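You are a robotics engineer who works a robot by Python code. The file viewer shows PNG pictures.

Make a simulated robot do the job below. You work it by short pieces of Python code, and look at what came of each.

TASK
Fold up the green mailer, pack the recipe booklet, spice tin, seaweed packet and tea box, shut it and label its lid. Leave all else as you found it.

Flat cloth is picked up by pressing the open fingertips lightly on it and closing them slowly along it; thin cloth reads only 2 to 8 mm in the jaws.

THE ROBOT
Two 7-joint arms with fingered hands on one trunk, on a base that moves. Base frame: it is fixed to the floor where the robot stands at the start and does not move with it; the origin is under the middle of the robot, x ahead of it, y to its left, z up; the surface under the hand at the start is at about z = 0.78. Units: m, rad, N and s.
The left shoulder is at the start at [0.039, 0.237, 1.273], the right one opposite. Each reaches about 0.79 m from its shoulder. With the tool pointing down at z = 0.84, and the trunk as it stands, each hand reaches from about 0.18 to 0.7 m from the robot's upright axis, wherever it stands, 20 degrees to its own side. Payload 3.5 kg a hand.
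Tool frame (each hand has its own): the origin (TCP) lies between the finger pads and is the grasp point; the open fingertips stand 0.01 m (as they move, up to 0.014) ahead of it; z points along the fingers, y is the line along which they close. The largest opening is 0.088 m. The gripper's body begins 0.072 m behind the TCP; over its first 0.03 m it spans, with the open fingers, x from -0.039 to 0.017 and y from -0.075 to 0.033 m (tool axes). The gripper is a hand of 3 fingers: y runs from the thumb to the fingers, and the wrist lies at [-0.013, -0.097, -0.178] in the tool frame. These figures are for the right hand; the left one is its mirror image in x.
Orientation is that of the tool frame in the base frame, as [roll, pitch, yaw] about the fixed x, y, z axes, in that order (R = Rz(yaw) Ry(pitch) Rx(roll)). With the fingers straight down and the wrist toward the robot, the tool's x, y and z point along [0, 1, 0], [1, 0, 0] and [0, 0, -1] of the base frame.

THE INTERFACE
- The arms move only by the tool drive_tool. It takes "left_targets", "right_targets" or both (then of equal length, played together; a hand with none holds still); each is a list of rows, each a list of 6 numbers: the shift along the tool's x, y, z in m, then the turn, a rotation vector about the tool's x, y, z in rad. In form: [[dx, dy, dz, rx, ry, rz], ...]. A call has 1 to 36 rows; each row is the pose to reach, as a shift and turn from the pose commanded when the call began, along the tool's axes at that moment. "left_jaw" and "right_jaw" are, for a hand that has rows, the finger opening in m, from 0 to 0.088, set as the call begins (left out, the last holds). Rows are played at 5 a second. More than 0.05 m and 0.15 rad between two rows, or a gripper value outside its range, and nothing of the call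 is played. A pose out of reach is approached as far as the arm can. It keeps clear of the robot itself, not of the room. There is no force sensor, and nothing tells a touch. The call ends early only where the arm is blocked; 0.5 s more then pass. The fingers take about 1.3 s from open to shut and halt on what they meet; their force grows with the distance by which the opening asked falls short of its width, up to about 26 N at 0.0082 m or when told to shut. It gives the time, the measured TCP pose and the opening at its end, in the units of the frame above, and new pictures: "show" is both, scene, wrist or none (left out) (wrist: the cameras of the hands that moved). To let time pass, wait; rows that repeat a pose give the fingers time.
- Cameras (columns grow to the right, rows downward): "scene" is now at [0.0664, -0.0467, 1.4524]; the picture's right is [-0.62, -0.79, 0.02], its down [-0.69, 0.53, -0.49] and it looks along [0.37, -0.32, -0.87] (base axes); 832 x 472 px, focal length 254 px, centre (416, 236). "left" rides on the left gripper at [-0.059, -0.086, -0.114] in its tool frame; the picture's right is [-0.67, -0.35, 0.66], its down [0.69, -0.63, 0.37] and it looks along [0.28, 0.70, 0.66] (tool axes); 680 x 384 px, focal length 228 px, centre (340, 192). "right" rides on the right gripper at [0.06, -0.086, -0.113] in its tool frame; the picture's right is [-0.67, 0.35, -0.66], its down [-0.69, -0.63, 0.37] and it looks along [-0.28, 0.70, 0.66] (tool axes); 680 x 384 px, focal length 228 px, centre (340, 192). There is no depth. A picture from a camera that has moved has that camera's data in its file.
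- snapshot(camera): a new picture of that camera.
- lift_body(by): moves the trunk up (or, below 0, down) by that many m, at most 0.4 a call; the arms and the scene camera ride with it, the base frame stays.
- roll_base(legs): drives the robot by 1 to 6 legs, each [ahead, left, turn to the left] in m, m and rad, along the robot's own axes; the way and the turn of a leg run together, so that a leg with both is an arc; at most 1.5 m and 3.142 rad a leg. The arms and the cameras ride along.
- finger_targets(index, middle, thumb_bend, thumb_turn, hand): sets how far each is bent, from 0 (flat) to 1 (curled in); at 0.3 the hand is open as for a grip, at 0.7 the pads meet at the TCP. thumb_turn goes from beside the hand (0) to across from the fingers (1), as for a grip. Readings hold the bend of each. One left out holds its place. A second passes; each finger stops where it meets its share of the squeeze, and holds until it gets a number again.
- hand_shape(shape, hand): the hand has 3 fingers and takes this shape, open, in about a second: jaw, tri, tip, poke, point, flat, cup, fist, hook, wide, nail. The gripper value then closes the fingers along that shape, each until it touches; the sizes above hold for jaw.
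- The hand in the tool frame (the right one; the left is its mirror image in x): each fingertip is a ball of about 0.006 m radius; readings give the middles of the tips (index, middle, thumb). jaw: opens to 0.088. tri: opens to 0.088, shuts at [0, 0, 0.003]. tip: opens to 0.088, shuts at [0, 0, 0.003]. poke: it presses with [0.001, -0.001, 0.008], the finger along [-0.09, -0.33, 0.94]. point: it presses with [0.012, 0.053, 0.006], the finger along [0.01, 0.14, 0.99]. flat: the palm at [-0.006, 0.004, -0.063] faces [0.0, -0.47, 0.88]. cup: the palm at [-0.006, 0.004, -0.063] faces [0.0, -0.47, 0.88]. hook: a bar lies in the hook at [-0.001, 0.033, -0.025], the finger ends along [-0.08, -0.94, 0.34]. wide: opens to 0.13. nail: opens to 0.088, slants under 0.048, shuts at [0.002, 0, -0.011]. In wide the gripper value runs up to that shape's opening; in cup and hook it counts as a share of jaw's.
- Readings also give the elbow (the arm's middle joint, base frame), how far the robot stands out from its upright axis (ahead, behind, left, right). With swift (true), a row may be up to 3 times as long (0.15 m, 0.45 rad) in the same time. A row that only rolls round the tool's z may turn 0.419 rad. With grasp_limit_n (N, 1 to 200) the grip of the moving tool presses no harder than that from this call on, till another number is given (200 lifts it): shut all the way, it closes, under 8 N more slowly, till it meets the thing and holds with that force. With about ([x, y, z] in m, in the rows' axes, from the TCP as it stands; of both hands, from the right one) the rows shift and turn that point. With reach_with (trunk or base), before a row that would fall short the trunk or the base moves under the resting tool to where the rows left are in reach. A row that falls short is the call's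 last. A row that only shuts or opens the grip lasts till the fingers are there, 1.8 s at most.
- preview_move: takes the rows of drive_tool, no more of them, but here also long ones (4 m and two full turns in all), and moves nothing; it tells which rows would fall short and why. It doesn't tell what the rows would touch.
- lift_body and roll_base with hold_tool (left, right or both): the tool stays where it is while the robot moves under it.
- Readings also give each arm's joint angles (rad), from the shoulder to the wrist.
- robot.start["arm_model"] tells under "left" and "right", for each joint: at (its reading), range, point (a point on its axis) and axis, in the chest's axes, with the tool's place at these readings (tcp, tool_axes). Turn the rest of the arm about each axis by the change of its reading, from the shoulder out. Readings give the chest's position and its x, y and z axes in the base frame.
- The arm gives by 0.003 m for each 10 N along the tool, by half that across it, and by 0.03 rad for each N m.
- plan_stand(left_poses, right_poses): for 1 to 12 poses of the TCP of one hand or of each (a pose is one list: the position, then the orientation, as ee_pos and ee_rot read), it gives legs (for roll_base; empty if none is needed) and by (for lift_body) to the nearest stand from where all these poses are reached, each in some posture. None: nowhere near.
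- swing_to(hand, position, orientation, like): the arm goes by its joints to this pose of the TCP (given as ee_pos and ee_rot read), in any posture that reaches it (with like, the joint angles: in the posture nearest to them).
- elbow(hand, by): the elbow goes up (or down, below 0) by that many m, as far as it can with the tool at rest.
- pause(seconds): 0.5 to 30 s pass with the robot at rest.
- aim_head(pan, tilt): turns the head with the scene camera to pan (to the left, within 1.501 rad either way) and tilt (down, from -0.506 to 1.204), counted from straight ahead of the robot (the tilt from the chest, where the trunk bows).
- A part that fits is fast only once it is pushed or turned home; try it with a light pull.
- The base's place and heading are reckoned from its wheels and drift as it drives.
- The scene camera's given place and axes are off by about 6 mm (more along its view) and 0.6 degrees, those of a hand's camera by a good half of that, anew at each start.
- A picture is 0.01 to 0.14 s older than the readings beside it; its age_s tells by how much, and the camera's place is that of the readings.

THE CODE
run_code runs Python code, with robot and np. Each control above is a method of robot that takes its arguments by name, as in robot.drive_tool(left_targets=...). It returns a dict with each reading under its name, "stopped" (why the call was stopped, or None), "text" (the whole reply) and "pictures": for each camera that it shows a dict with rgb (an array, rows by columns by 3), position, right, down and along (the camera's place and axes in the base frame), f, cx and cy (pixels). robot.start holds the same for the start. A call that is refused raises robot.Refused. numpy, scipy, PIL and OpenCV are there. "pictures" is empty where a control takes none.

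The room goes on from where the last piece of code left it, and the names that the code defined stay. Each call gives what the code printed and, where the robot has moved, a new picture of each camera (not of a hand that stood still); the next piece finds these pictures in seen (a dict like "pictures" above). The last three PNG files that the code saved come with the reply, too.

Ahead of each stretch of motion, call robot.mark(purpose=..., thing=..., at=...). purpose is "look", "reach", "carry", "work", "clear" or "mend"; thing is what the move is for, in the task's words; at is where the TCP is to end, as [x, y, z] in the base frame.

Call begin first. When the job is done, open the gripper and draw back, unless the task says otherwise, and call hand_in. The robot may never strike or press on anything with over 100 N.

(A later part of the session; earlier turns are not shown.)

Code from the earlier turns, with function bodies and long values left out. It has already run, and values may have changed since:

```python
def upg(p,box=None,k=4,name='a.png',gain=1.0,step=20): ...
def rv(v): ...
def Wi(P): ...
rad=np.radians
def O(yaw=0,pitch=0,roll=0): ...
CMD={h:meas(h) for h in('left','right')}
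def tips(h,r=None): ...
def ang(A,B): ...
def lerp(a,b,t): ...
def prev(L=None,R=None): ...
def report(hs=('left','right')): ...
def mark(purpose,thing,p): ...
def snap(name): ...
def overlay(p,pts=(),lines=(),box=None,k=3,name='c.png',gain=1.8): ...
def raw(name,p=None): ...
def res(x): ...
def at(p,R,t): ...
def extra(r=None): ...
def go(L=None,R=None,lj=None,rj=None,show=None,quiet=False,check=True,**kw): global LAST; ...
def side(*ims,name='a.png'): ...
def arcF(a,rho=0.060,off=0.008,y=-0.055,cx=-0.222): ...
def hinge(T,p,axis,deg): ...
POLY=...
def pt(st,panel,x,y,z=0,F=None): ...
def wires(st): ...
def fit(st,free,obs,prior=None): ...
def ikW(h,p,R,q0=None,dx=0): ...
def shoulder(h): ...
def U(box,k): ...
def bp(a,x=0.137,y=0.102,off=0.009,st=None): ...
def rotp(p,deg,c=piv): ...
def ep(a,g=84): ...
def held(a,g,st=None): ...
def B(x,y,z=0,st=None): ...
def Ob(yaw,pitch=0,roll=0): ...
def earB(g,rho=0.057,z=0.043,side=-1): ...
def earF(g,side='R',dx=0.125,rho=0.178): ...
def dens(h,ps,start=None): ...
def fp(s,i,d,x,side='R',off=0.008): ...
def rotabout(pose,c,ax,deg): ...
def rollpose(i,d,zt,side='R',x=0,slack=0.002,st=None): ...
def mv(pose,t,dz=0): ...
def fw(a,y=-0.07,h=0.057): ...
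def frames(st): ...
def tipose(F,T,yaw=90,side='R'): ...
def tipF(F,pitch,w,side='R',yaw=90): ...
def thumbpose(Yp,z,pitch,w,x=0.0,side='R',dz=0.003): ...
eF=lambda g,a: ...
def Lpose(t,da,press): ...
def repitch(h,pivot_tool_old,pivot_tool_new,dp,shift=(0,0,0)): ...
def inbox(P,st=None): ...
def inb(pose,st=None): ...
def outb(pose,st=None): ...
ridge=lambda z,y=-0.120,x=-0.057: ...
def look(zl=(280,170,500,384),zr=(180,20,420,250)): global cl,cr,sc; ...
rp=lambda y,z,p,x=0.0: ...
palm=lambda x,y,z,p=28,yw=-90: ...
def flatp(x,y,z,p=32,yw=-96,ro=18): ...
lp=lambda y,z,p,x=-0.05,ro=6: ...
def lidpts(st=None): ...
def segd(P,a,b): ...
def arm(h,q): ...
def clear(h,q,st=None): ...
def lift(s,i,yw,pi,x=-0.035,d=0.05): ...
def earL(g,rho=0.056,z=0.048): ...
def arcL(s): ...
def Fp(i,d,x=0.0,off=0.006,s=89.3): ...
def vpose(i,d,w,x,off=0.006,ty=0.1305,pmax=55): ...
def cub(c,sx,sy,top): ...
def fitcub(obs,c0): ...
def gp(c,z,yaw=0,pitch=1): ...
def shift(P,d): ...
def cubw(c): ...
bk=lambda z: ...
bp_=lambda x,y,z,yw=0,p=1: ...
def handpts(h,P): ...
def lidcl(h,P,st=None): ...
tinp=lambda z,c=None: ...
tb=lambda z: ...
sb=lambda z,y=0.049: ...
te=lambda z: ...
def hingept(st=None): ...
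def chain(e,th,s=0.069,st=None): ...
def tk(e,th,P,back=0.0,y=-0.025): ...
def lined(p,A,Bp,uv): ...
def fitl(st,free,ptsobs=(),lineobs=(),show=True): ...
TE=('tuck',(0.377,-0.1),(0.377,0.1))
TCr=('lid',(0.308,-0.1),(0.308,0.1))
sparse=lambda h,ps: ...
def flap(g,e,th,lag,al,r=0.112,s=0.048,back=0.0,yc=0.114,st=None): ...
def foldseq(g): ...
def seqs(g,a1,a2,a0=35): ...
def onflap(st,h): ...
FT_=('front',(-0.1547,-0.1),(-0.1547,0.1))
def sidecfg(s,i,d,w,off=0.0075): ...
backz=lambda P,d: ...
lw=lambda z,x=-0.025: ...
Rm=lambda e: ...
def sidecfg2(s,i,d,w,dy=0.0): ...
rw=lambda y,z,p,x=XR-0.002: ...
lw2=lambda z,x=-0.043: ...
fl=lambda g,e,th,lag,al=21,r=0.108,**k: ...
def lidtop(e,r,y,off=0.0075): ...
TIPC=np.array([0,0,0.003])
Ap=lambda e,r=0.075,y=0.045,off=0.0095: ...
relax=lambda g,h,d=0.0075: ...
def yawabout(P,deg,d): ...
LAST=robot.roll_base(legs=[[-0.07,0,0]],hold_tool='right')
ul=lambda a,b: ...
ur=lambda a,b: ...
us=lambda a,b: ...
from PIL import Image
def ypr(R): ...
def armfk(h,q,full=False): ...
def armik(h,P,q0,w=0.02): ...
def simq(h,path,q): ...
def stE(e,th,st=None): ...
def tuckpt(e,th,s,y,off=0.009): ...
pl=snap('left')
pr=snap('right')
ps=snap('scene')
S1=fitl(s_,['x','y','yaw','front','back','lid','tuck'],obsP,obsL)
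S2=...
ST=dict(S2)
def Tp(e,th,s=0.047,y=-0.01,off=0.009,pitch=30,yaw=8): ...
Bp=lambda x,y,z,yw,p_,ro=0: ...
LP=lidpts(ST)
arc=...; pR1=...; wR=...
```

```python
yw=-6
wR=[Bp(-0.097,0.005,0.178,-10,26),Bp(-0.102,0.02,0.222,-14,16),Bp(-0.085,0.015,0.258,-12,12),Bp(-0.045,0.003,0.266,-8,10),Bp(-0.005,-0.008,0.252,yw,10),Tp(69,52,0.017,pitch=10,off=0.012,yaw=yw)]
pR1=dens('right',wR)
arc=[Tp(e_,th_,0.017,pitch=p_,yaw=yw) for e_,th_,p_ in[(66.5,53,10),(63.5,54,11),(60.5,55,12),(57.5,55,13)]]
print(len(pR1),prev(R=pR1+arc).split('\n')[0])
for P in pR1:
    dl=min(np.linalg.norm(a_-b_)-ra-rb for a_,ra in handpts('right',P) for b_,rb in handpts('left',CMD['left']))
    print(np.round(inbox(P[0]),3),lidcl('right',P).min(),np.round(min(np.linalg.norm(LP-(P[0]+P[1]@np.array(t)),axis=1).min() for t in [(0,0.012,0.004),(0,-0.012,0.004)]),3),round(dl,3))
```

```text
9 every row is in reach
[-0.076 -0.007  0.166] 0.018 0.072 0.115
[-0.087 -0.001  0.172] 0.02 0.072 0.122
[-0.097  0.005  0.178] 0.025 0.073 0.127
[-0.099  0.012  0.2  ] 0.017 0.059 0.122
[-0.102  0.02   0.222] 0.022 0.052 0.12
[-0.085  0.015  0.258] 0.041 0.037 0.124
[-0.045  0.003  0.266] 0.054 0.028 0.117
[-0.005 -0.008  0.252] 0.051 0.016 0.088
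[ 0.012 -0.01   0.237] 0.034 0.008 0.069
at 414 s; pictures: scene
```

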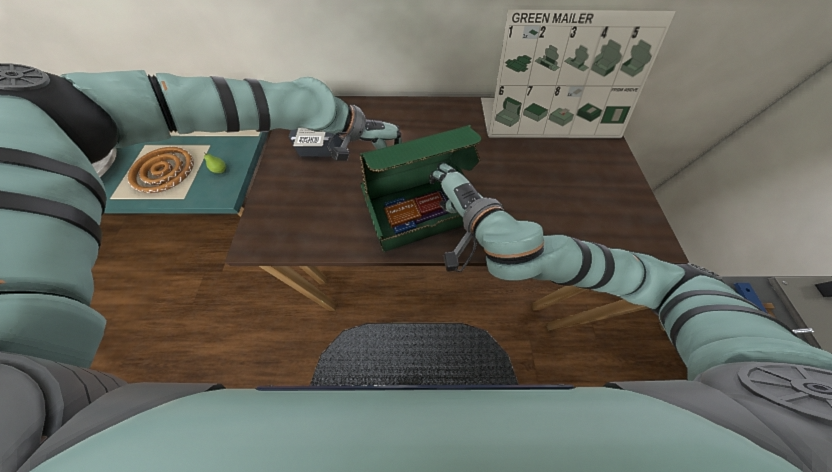

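```python
mark('mend','mailer lid',arc[-1][0])
go(R=pR1+arc,rj=0.003)
Image.fromarray(snap('left')['rgb']).save('/tmp/a.png')
```

```text
NOTE ["right joints allow a turn about the tool's z of: [0.524, -5.411]"]
t 417.9
right tcp [-0.0648 -0.0202  0.218 ] err mm [-0.6  1.3  2.1] rot [-0.2  0.   0.2] open 0.0029 jaw [0.67, 0.69, 0.69, 1.0]
   tipsW [[-0.0578, -0.0133, 0.2157], [-0.0554, -0.0272, 0.2165], [-0.0738, -0.0227, 0.2126]] tool [[0.0048, 0.0079, 0.0042], [-0.0092, 0.0068, 0.0031], [-0.0001, -0.0103, 0.0032]] q [1.201, 0.7, -0.955, 2.211, 1.182, -1.979, 1.89]
at 418 s; pictures: scene, right, a.png
```

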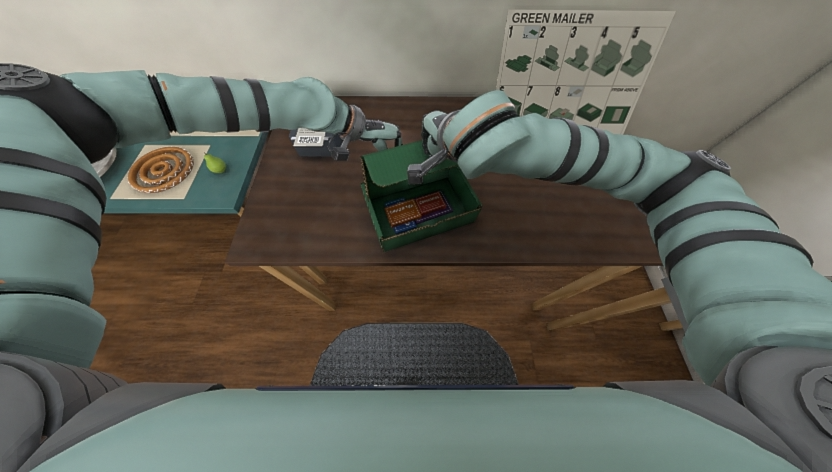

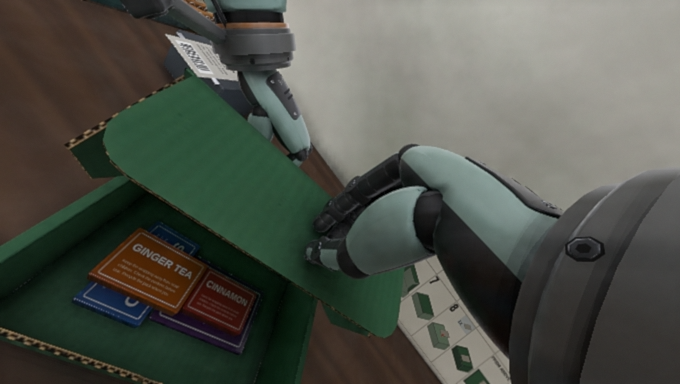

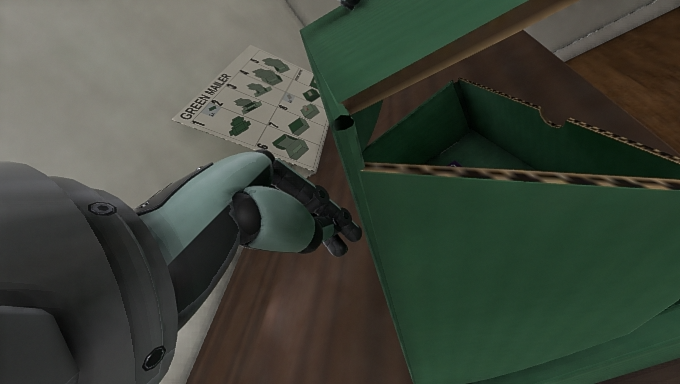

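```python
pl=snap('left'); pr=snap('right'); ps=snap('scene')
s_=stE(63,68)
overlay(pr,[],wires(s_),(40,50,440,384),2.6,'/tmp/a.png',1.9)
overlay(pl,[],wires(s_),(280,0,680,384),2.6,'/tmp/b.png',1.7)
overlay(ps,[],wires(s_),(340,110,500,260),6,'/tmp/c.png',1.8)
```

```text
at 420 s; pictures: a.png, b.png, c.png
```

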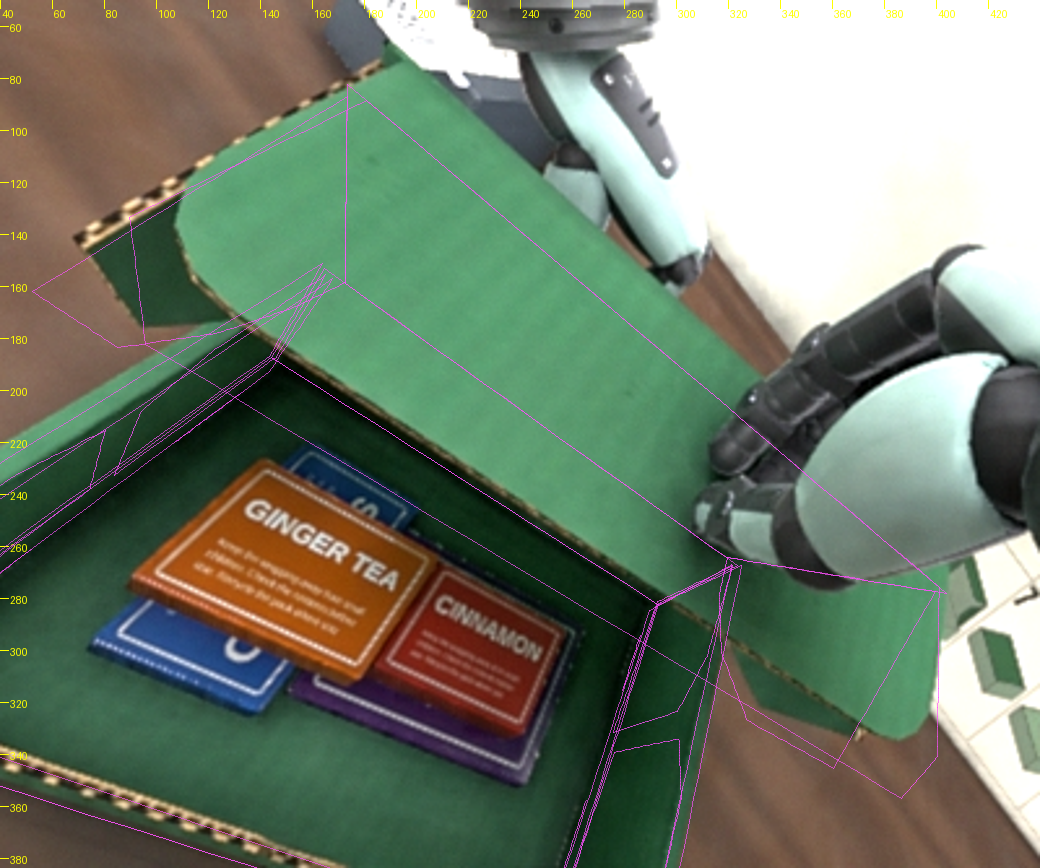

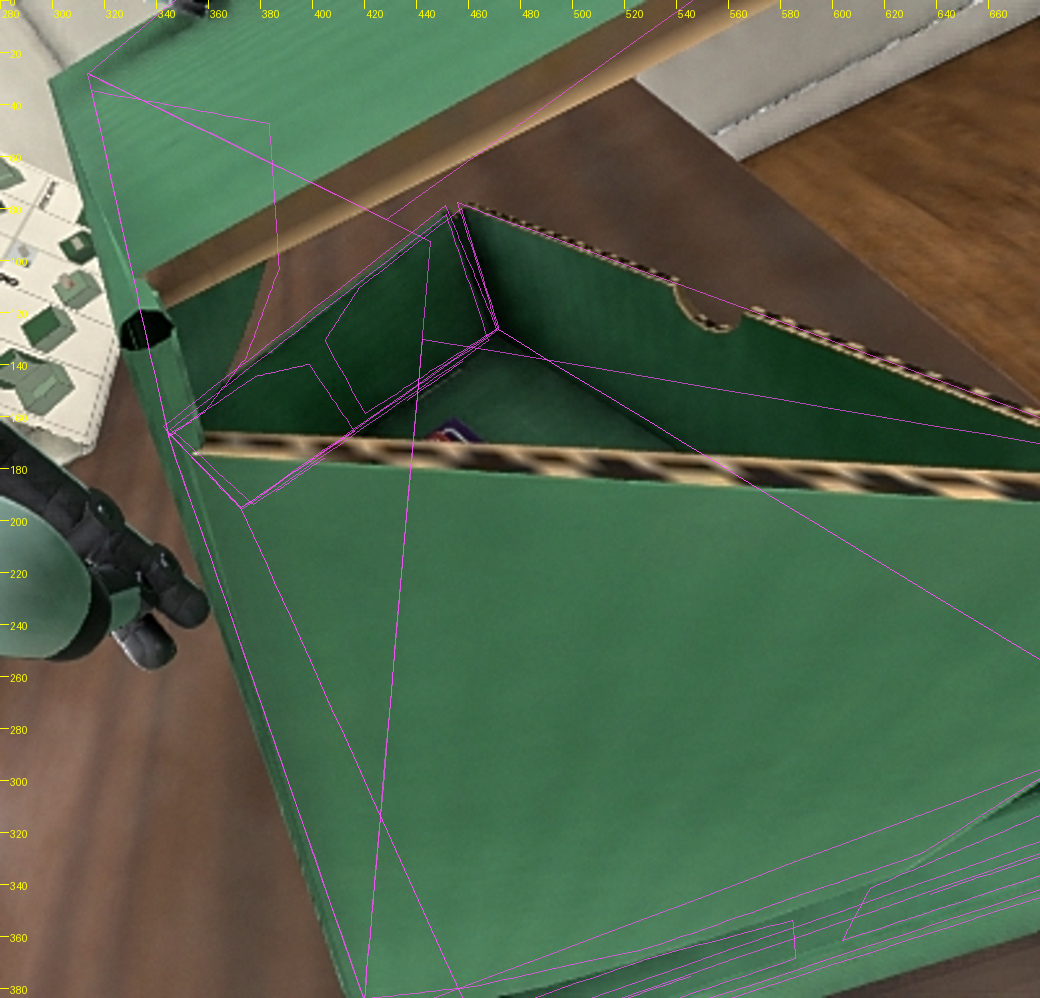

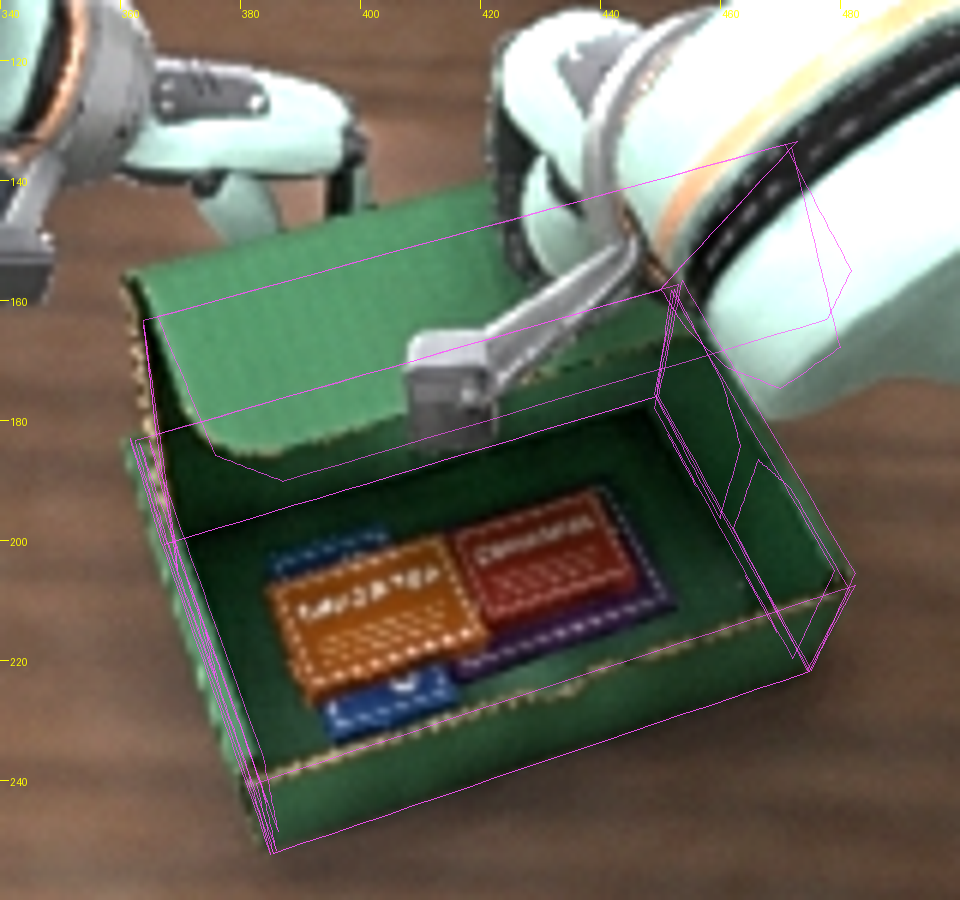

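```python
obsL=[(pr,(232.3,107.7),*TCr),(pr,(328.5,187.3),*TCr),(pr,(155.4,187.3),*TE),(pr,(270.8,265.4),*TE),(pr,(347.7,320.4),*TE),(ps,(390,184.2),*TE),(ps,(440,169.7),*TE)]
obsP=[(pr,(188.8,66.2),'lid',0.308,0.1135),(pl,(299.2,30.8),'lid',0.308,-0.1135),(ps,(360.3,155.8),'lid',0.308,0.1135),(pr,(69.6,142.3),'dL',0.278,0.178),(pr,(92.7,175),'dL',0.222,0.178),(pr,(370.8,333.8),'dR',0.278,-0.178),(pr,(331.2,319.2),'dR',0.222,-0.178)]
S3=fitl(stE(67,72),['lid','tuck','dL','dR'],obsP,obsL); e0=180-S3['back']-S3['lid']; print(e0)
def lidco(e,r,n_,y):
    h_=hingept(); return np.array([h_[0]-r*np.cos(rad(e))+n_*np.sin(rad(e)),y,h_[1]+r*np.sin(rad(e))+n_*np.cos(rad(e))])
def tolid(P,e):
    h_=hingept(); d=np.array([P[0]-h_[0],P[2]-h_[1]]); return np.array([d@[-np.cos(rad(e)),np.sin(rad(e))],d@[np.sin(rad(e)),np.cos(rad(e))],P[1]])
print('left tips r,n,y',np.round([tolid(t,e0) for t in inbox(tips('left'))],4).tolist())
c_,_=chain(e0,S3['tuck']); a_=rad(e0-S3['tuck'])
print('right tips s,off',[np.round([(t[[0,2]]-c_)@[-np.cos(a_),np.sin(a_)],(t[[0,2]]-c_)@[np.sin(a_),np.cos(a_)]],4).tolist() for t in inbox(tips('right'))])
def Vp(h,e,phi,r=0.112,d=0.045,jy=33,psi=35,nf=0.0075,op=0.05):
    "thumb on the flap's outside (flap at phi), fingers nf over the lid's mid-plane"
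    g=1 if h=='left' else -1
    u=np.array([-np.cos(rad(e)),0,np.sin(rad(e))]); n_=np.array([np.sin(rad(e)),0,np.cos(rad(e))]); yv=np.array([0,g,0.])
    ty=np.cos(rad(jy))*n_-np.sin(rad(jy))*yv; ln=-(np.sin(rad(jy))*n_+np.cos(rad(jy))*yv)
    tz=np.cos(rad(psi))*(-u)+np.sin(rad(psi))*ln; R=np.array([np.cross(ty,tz),ty,tz]).T
    sx=1 if h=='right' else -1; w=op/2+0.0065
    T3=np.array([[0.005*sx,w,0.0035],[-0.009*sx,w,0.0035],[0,-w,0.0035]])@R.T
    nmin=min(T3[0]@n_,T3[1]@n_); pn=nf-nmin; nt=pn+T3[2]@n_
    yt=0.1125+(0.0075-nt*np.cos(rad(phi)))/np.sin(rad(phi))
    p=lidco(e,r-T3[2]@u,pn,g*yt-T3[2][1])
    return outb((p,R)),[tolid(p+t,e) for t in T3]
for psi in(25,35,45):
    P,t3=Vp('left',e0,80,psi=psi)
    dl=min(np.linalg.norm(a_-b_)-ra-rb for a_,ra in handpts('left',P) for b_,rb in handpts('right',CMD['right']))
    print(psi,np.round(t3,4).tolist(),ypr(P[1]),lidcl('left',P,S3),round(dl,3),np.round(armik('left',P,np.array(LAST['left_joint angles']))[0],2))
```

```text
{'lid': 21.2823, 'tuck': 85.8783, 'dL': 79.3437, 'dR': 84.0481} res [ 2.3  2.7 -0.8  2.3  0.6  0.5  1.3  0.2 -1.5 -0.6 -1.8 -0.5  1.   2.7 -1.3  3.9  2.9 -0.1 -4.6  0.7  0.6]
68.38592109955793
left tips r,n,y [[0.047, 0.0097, 0.0379], [0.0418, 0.0225, 0.0411], [0.0497, 0.0192, 0.0254]]
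right tips s,off [[0.0329, 0.0095], [0.0352, 0.0111], [0.0513, 0.012]]
25 [[0.1141, 0.0075, 0.0896], [0.1082, 0.0144, 0.1002], [0.112, -0.0429, 0.1277]] [-14.1  18.  -12.8] [0.076 0.111 0.125 0.075 0.031 0.004 0.032 0.013] 0.056 [ 2.15  0.94 -2.38  2.31  2.86  0.99 -0.82]
35 [[0.1149, 0.0075, 0.09], [0.1068, 0.0137, 0.0996], [0.112, -0.0431, 0.1277]] [-14.1  18.  -22.8] [0.084 0.12  0.131 0.078 0.034 0.009 0.035 0.014] 0.075 [ 1.89  1.15 -2.15  2.28  2.82  0.79 -0.86]
45 [[0.1155, 0.0075, 0.0905], [0.1056, 0.0129, 0.0988], [0.112, -0.0434, 0.1278]] [-14.1  18.  -32.8] [0.092 0.129 0.135 0.082 0.039 0.015 0.038 0.014] 0.097 [ 1.69  1.25 -1.98  2.23  2.68  0.58 -0.68]
at 420 s; pictures: none, as the robot has not moved
```

```python
ST=dict(S3)
def lsh(P,e,dr=0,dn=0,dy=0):
    return shift(P,rv([0,0,rad(ST['yaw'])])@(lidco(e,dr,dn,dy)-lidco(e,0,0,0)))
def tipsat(h,P,op):
    sx=1 if h=='right' else -1; w=op/2+0.0065
    return P[0]+np.array([[0.005*sx,w,0.0035],[-0.009*sx,w,0.0035],[0,-w,0.0035]])@P[1].T
for jy,psi in((36,45),(42,45),(42,52)):
    V0,t3=Vp('left',e0,79.5,psi=psi,jy=jy,op=0.052)
    a0=lsh(CMD['left'],e0,0.015,0.022,0.01); 
    w1=lsh(V0,e0,-0.02,0.062,0.0); w1=(w1[0],lerp(CMD['left'],V0,0.7)[1])
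    w=[(a0[0],lerp(CMD['left'],V0,0.12)[1]),w1,lsh(V0,e0,0,0.036,0.03),lsh(V0,e0,0,0.008,0.018),lsh(V0,e0,0,0.002,0.003)]
    pL=dens('left',w); V1,_=Vp('left',e0,93,psi=psi,jy=jy,op=0.052,nf=0.009)
    print(jy,psi,np.round(t3,4).tolist(),len(pL),prev(L=pL+[V1]).split('\n')[0])
    print(np.round(simq('left',pL+[V1],np.array(LAST['left_joint angles']))[-1],2))
    print([np.round([tolid(t,e0)[1:] for t in inbox(tipsat('left',P,0.052))[[0,2]]],3).tolist() for P in pL])
    print([float(lidcl('left',P).min()) for P in pL+[V1]])
```

```text
36 45 [[0.1155, 0.0075, 0.087], [0.1056, 0.0133, 0.095], [0.112, -0.043, 0.1281]] 9 every row is in reach
[ 1.85  1.16 -2.15  2.18  2.55  0.56 -0.46  0.    0.  ]
[[[0.038, 0.013], [0.026, 0.076]], [[0.045, 0.03], [0.025, 0.091]], [[0.051, 0.047], [0.024, 0.106]], [[0.057, 0.065], [0.024, 0.12]], [[0.063, 0.083], [0.024, 0.134]], [[0.054, 0.1], [0.008, 0.146]], [[0.044, 0.117], [-0.007, 0.158]], [[0.016, 0.105], [-0.035, 0.146]], [[0.01, 0.09], [-0.041, 0.131]]]
[0.02, 0.035, 0.039, 0.046, 0.057, 0.06, 0.052, 0.022, 0.016, 0.01]
42 45 [[0.1155, 0.0075, 0.0811], [0.1056, 0.0141, 0.0885], [0.112, -0.0384, 0.1273]] 8 every row is in reach
[ 1.87  1.16 -2.14  2.12  2.52  0.38 -0.37  0.    0.  ]
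[[[0.038, 0.013], [0.026, 0.076]], [[0.047, 0.034], [0.026, 0.095]], [[0.055, 0.056], [0.027, 0.114]], [[0.064, 0.078], [0.028, 0.132]], [[0.054, 0.094], [0.013, 0.145]], [[0.044, 0.111], [-0.002, 0.157]], [[0.016, 0.099], [-0.03, 0.145]], [[0.01, 0.084], [-0.036, 0.13]]]
[0.02, 0.038, 0.046, 0.059, 0.06, 0.052, 0.023, 0.017, 0.013]
42 52 [[0.1159, 0.0075, 0.0815], [0.1049, 0.0133, 0.0879], [0.112, -0.0387, 0.1273]] 9 every row is in reach
[ 1.58  1.24 -1.83  2.07  2.54  0.19 -0.38  0.    0.  ]
[[[0.038, 0.013], [0.026, 0.076]], [[0.044, 0.029], [0.026, 0.091]], [[0.051, 0.045], [0.027, 0.105]], [[0.057, 0.061], [0.027, 0.118]], [[0.064, 0.078], [0.028, 0.132]], [[0.054, 0.095], [0.012, 0.145]], [[0.043, 0.112], [-0.003, 0.157]], [[0.015, 0.1], [-0.031, 0.145]], [[0.009, 0.085], [-0.037, 0.13]]]
[0.021, 0.038, 0.044, 0.052, 0.062, 0.064, 0.053, 0.024, 0.02, 0.016]
at 423 s; pictures: scene
```

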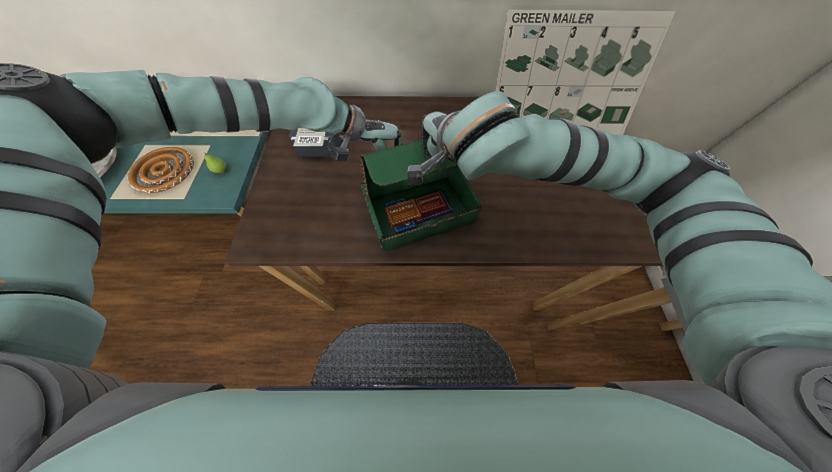

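```python
VK=dict(psi=47,jy=40,op=0.052)
V0,t3=Vp('left',e0,79.5,**VK)
a0=lsh(CMD['left'],e0,0.015,0.022,0.01); w1=lsh(V0,e0,-0.02,0.062,0.0); w1=(w1[0],lerp(CMD['left'],V0,0.7)[1])
w=[(a0[0],lerp(CMD['left'],V0,0.12)[1]),w1,lsh(V0,e0,0,0.036,0.03),lsh(V0,e0,0,0.008,0.018),lsh(V0,e0,0,0.002,0.004)]
pL=dens('left',w)+[Vp('left',e0,ph,nf=0.009,**VK)[0] for ph in(82,87,92)]
mark('mend','left dust flap',pL[-1][0])
go(L=pL,lj=0.052)
report(['right'])
pl=snap('left'); pr=snap('right'); ps=snap('scene')
Image.fromarray(pr['rgb']).save('/tmp/a.png')
```

```text
NOTE ["left joints allow a turn about the tool's z of: [0.175, -0.524]"]
t 425.6
left tcp [-0.06    0.0987  0.1767] err mm [0.1 1.3 0.8] rot [-0.2  0.  -0.4] open 0.0549 jaw [0.46, 0.46, 0.44, 1.0]
   tipsW [[-0.0337, 0.0816, 0.1846], [-0.0271, 0.0916, 0.1778], [-0.0892, 0.1085, 0.1644]] tool [[-0.0047, 0.0317, 0.0043], [0.0091, 0.0322, 0.0041], [0.0003, -0.033, 0.0035]] q [1.817, 1.19, -2.11, 2.124, 2.442, 0.396, -0.311]
right tcp [-0.0652 -0.0196  0.2173] err mm [-1.   1.9  1.4] rot [-0.3  0.1  0.3] open 0.0034 jaw [0.69, 0.69, 0.68, 1.0]
   tipsW [[-0.0595, -0.0132, 0.215], [-0.0557, -0.0266, 0.2158], [-0.0729, -0.0223, 0.2134]] tool [[0.0047, 0.0065, 0.0038], [-0.0092, 0.0068, 0.0031], [-0.0005, -0.0088, 0.002]] q [1.192, 0.698, -0.962, 2.206, 1.169, -1.97, 1.885]
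at 426 s; pictures: scene, left, a.png
```

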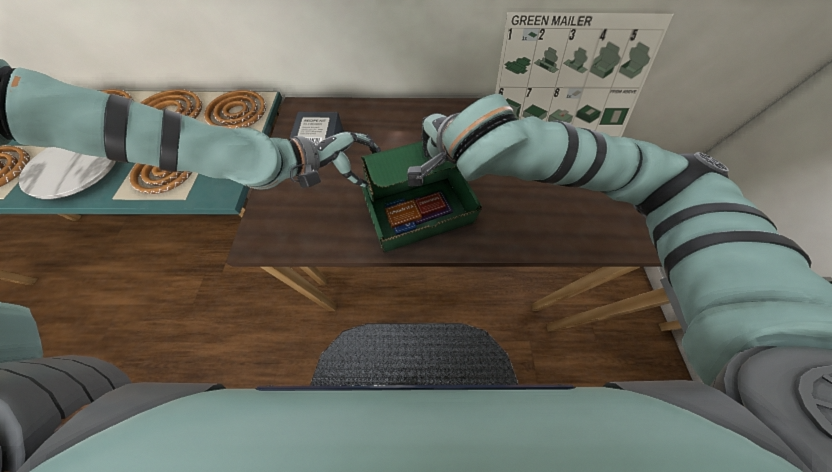

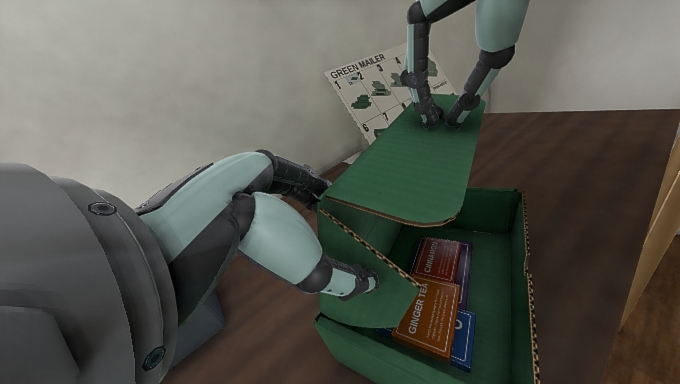

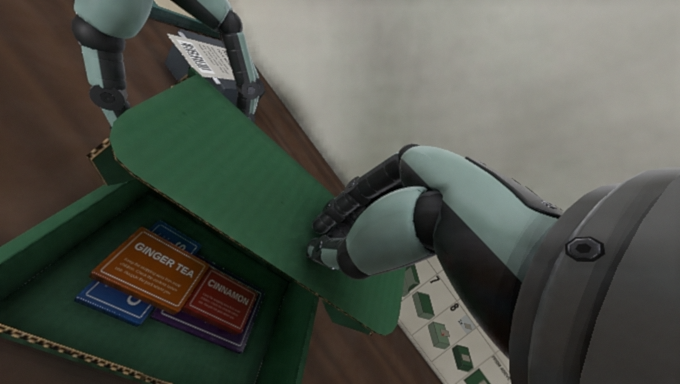

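```python
s_=stE(67,84); s_['dL']=90
overlay(pr,[],wires(s_),(40,50,440,384),2.6,'/tmp/a.png',1.9)
overlay(pl,[],wires(s_),(290,80,560,384),3.4,'/tmp/b.png',1.9)
```

```text
at 426 s; pictures: a.png, b.png
```

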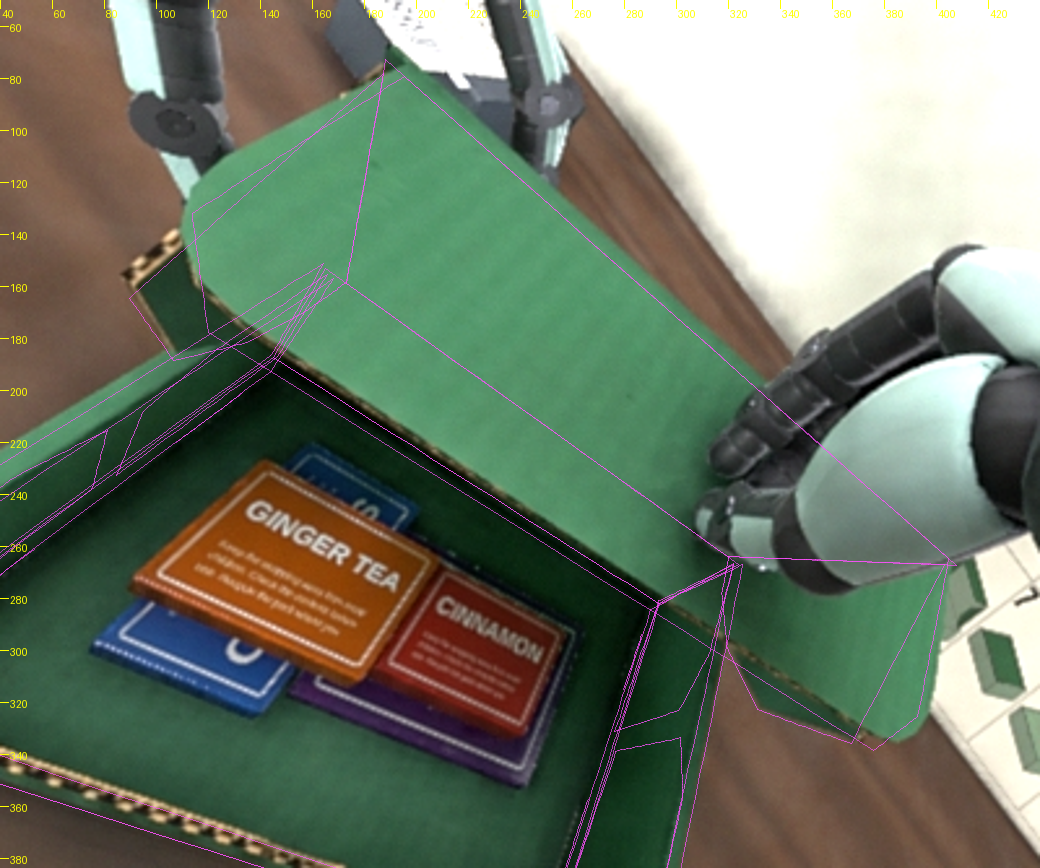

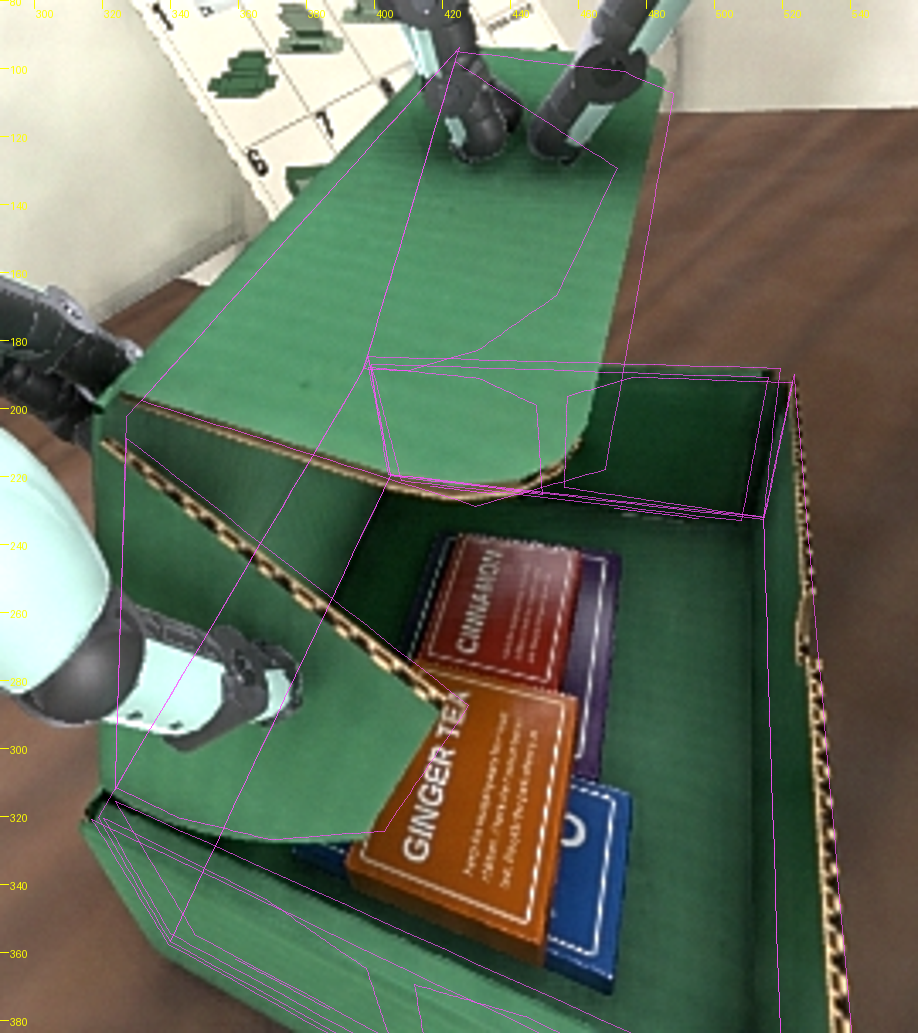

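```python
eref,thref=68.2,85.0
PRref=inb(CMD['right']); PLref=inb(CMD['left'])
def ontuck(e,th,ds=0.0,dn=0.0,P0_=None,ref=None,dp=0):
    P0_=P0_ or PRref; er,tr=ref or (eref,thref)
    c0,_=chain(er,tr); c1,_=chain(e,th); Rr=rv([0,rad((e-th)-(er-tr)),0]); a=rad(e-th)
    p=np.array([c1[0],0,c1[1]])+Rr@(P0_[0]-np.array([c0[0],0,c0[1]]))+ds*np.array([-np.cos(a),0,np.sin(a)])+dn*np.array([np.sin(a),0,np.cos(a)])
    return outb((p,rv([0,-rad(dp),0])@Rr@P0_[1]))
def onlid(e,P0_=None,er=None):
    P0_=P0_ or PLref; er=er or eref; h_=hingept(); hh=np.array([h_[0],0,h_[1]]); Rr=rv([0,rad(e-er),0])
    return outb((hh+Rr@(P0_[0]-hh),Rr@P0_[1]))
for e_,t_ in[(68.2,85),(61,82),(28,68)]:
    P=ontuck(e_,t_); print(np.round(inbox(P[0]),4),ypr(inb(P)[1]),np.round(tuckpt(e_,t_,0.04,0),4),np.round(inbox(onlid(e_)[0]),4),np.round(tolid(inbox(onlid(e_)[0]),e_),4))
seq=[(66,84),(63.5,83),(61,82)]
pR=[ontuck(*a) for a in seq]; pL=[onlid(a[0]) for a in seq]
print(prev(L=pL,R=pR).split('\n')[0])
```

```text
[-0.0194 -0.0099  0.2159] [-6. 13.  0.] [-0.0176  0.      0.2134] [0.0269 0.0997 0.1759] [ 0.1144 -0.0117  0.0997]
[-0.0366 -0.0099  0.2046] [-6.1 17.2  0.5] [-0.0346  0.      0.2021] [0.0146 0.0997 0.1684] [ 0.1144 -0.0117  0.0997]
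[-0.0942 -0.0099  0.1288] [-7.2 36.1  2.9] [-0.0915  0.      0.1272] [-0.0262  0.0997  0.1174] [ 0.1144 -0.0117  0.0997]
every row is in reach
at 426 s; pictures: scene
```

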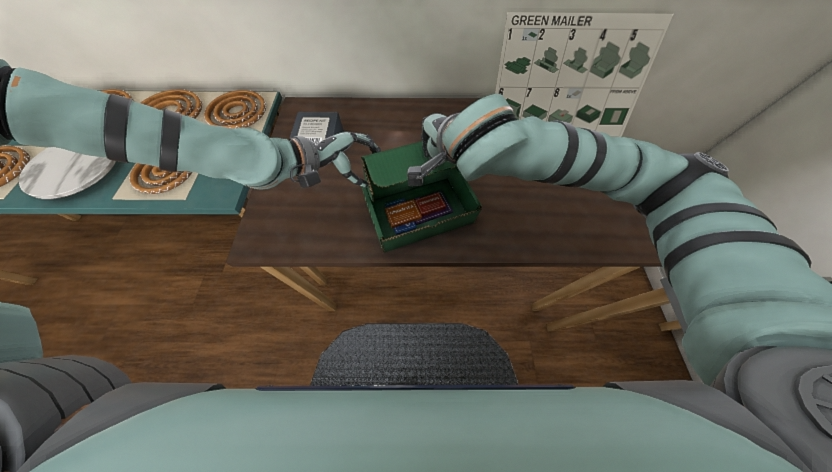

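```python
mark('work','mailer lid',pR[-1][0])
go(L=pL,R=pR)
pl=snap('left'); pr=snap('right'); ps=snap('scene')
s_=stE(61,82); s_['dL']=90; s_['dR']=87
overlay(pr,[],wires(s_),(40,50,440,384),2.6,'/tmp/a.png',1.9)
overlay(pl,[],wires(s_),(290,80,600,384),3.2,'/tmp/b.png',1.9)
```

```text
NOTE ["left joints allow a turn about the tool's z of: [0.349, -0.524]", "right joints allow a turn about the tool's z of: [0.524, -5.585]"]
t 426.8
left tcp [-0.0716  0.0934  0.1706] err mm [0.  0.3 2.2] rot [-0.1 -0.1  0.2] open 0.0537 jaw [0.44, 0.46, 0.46, 0.99]
   tipsW [[-0.0442, 0.0754, 0.1827], [-0.0389, 0.0864, 0.1753], [-0.0989, 0.1018, 0.1565]] tool [[-0.005, 0.0344, 0.0034], [0.0091, 0.0322, 0.0041], [-0.0013, -0.0317, 0.0035]] q [1.838, 1.152, -2.182, 2.199, 2.402, 0.62, -0.496]
right tcp [-0.0809 -0.0251  0.206 ] err mm [-0.5  2.6  1.4] rot [ 0.1 -0.1  0.2] open 0.0037 jaw [0.68, 0.69, 0.68, 1.0]
   tipsW [[-0.0735, -0.0178, 0.2046], [-0.0714, -0.032, 0.205], [-0.0883, -0.0275, 0.2015]] tool [[0.0051, 0.0082, 0.0041], [-0.0092, 0.0068, 0.0031], [-0.0005, -0.0088, 0.002]] q [1.117, 0.721, -0.993, 2.306, 1.023, -1.967, 1.923]
at 427 s; pictures: scene, right, left, a.png, b.png
```

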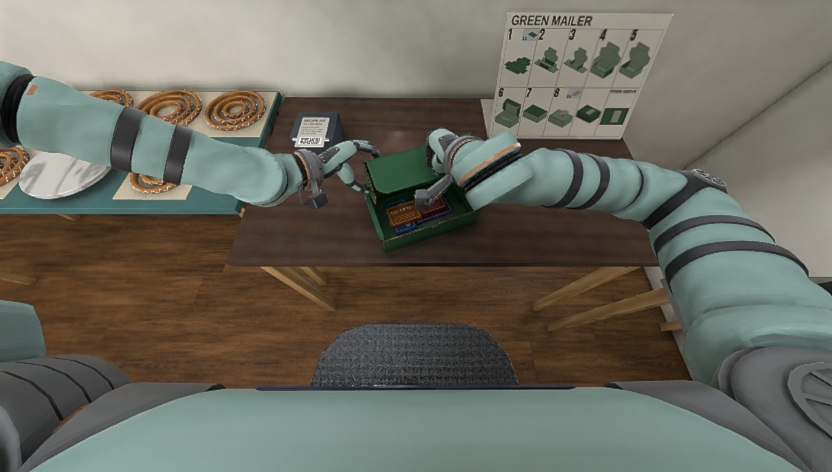

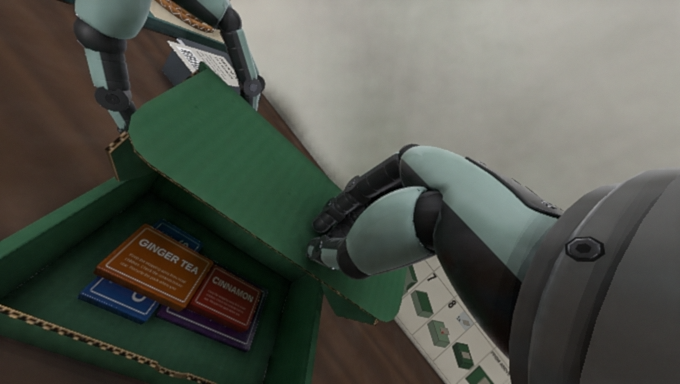

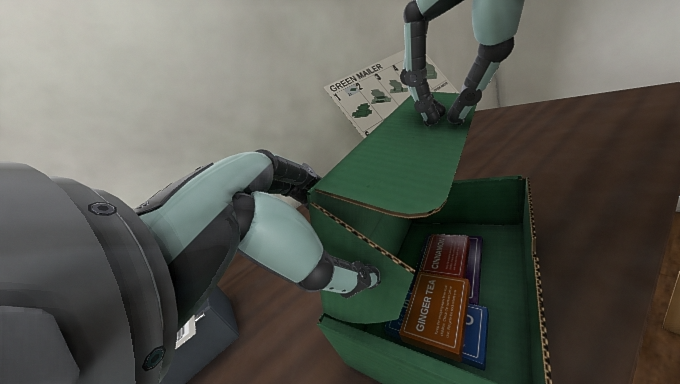

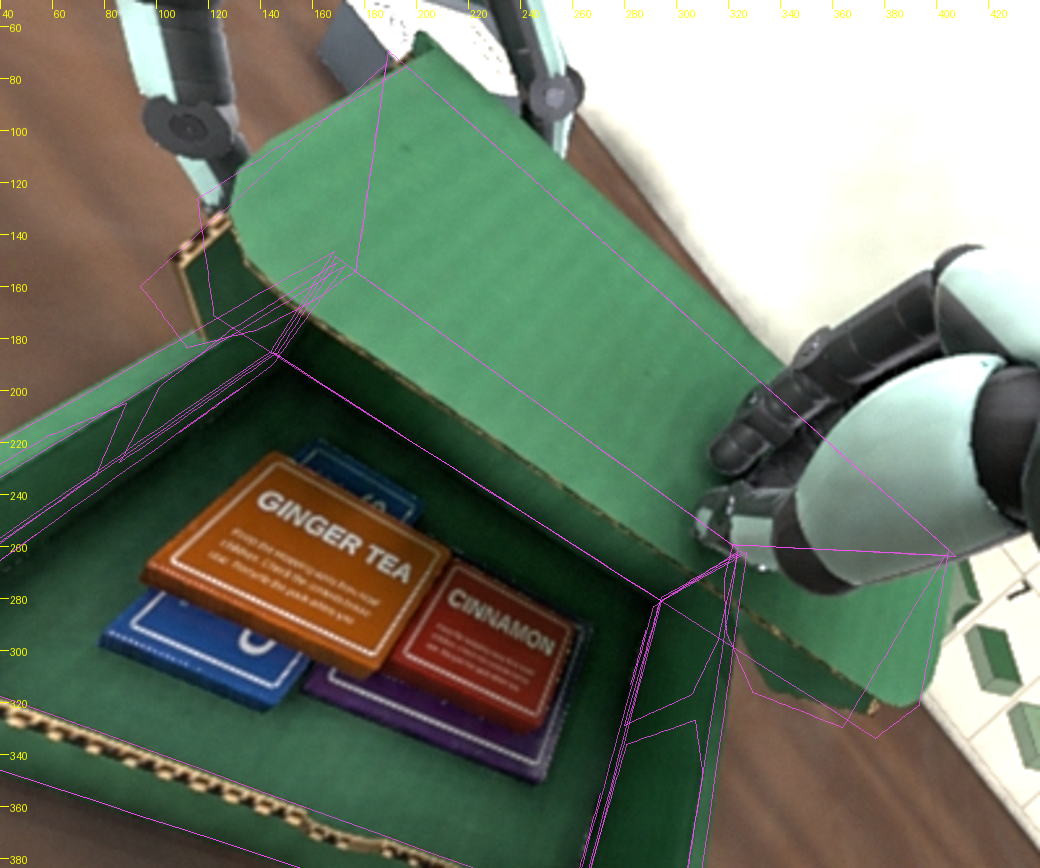

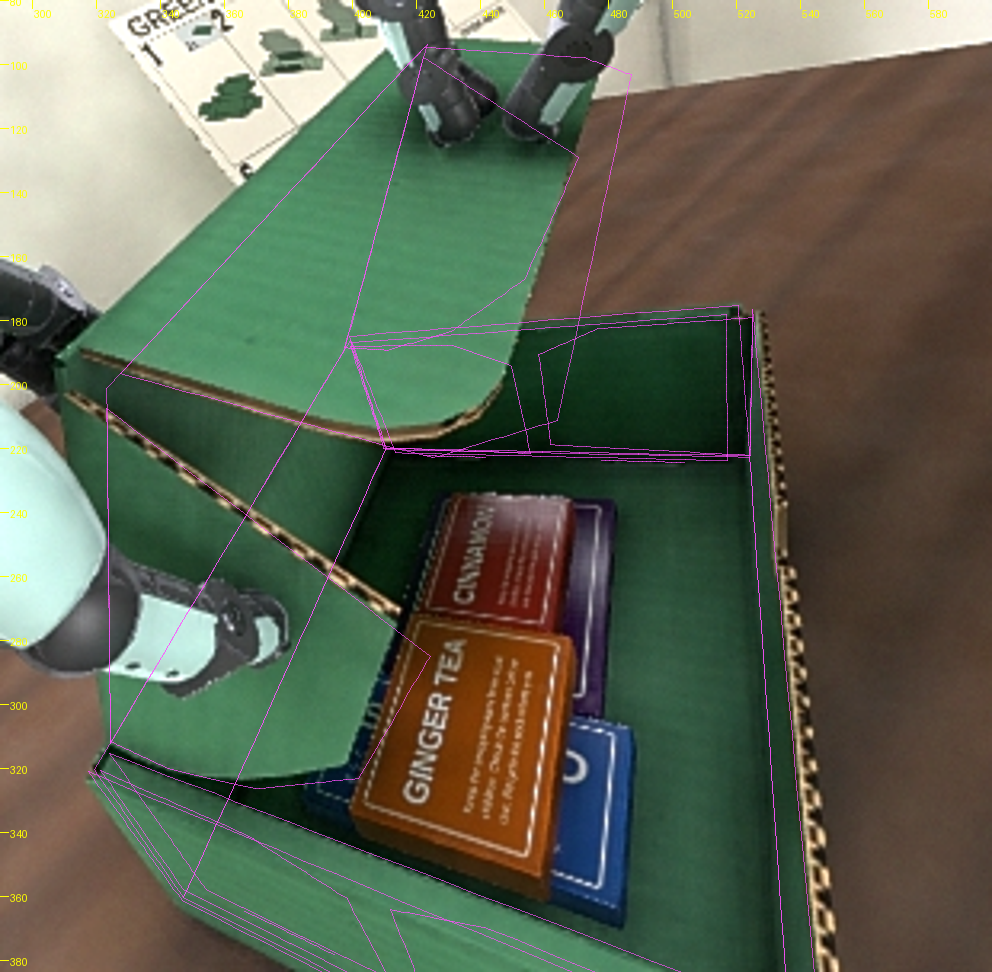

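```python
obsL=[(pr,(193.8,192.3),*TE),(pr,(309.2,273.1),*TE),(pr,(270.8,123),*TCr),(pr,(78.5,334),*FT_),(pr,(194,377.5),*FT_),(pl,(528,185),*FT_),(pl,(546,360),*FT_),(pl,(460,152),*TE)]
obsP=[(pr,(201.5,62.3),'lid',0.308,0.1135),(pr,(107.7,150.8),'dL',0.278,0.178),(pr,(377.7,323.8),'dR',0.278,-0.178),(pr,(335.4,315.4),'dR',0.222,-0.178),(pl,(308,192.5),'lid',0.308,0.1135),(pl,(415.6,271),'dL',0.278,0.178),(pl,(397,319),'dL',0.222,0.178),(pl,(410.5,220.5),'base',0.079,-0.114),(pl,(524,222.5),'base',-0.079,-0.114),(pl,(324,312),'back',0.1547,0.1135)]
S4=fitl(s_,['x','y','yaw','back','lid','tuck','dL','dR'],obsP,obsL); e1=180-S4['back']-S4['lid']; print(e1)
c_,_=chain(e1,S4['tuck'],st=S4); a_=rad(e1-S4['tuck'])
print('right tips s,off',[np.round([(t[[0,2]]-c_)@[-np.cos(a_),np.sin(a_)],(t[[0,2]]-c_)@[np.sin(a_),np.cos(a_)]],4).tolist() for t in inbox(tips('right'),S4)])
upg(pr,(290,250,410,345),9,'/tmp/a.png',3.0,10)
upg(ps,(350,130,500,260),7,'/tmp/b.png',2.0,10)
```

```text
{'x': -0.0504, 'y': -0.0074, 'yaw': 21.0193, 'back': 90.1437, 'lid': 24.7231, 'tuck': 87.7717, 'dL': 89.4046, 'dR': 82.9147} res [ 0.9  0.   0.2 -2.  -2.3  0.1  2.5 -0.1  1.6  1.7 -2.2  0.9  2.  -2.8  0.6  2.1 -0.1  3.1  1.8  0.2  0.9 -1.2  1.8  1.3 -1.  -0.8 -0.3  0.5]
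65.1332203792261
right tips s,off [[0.0414, 0.0081], [0.0442, 0.0096], [0.0586, 0.0119]]
at 427 s; pictures: a.png, b.png
```

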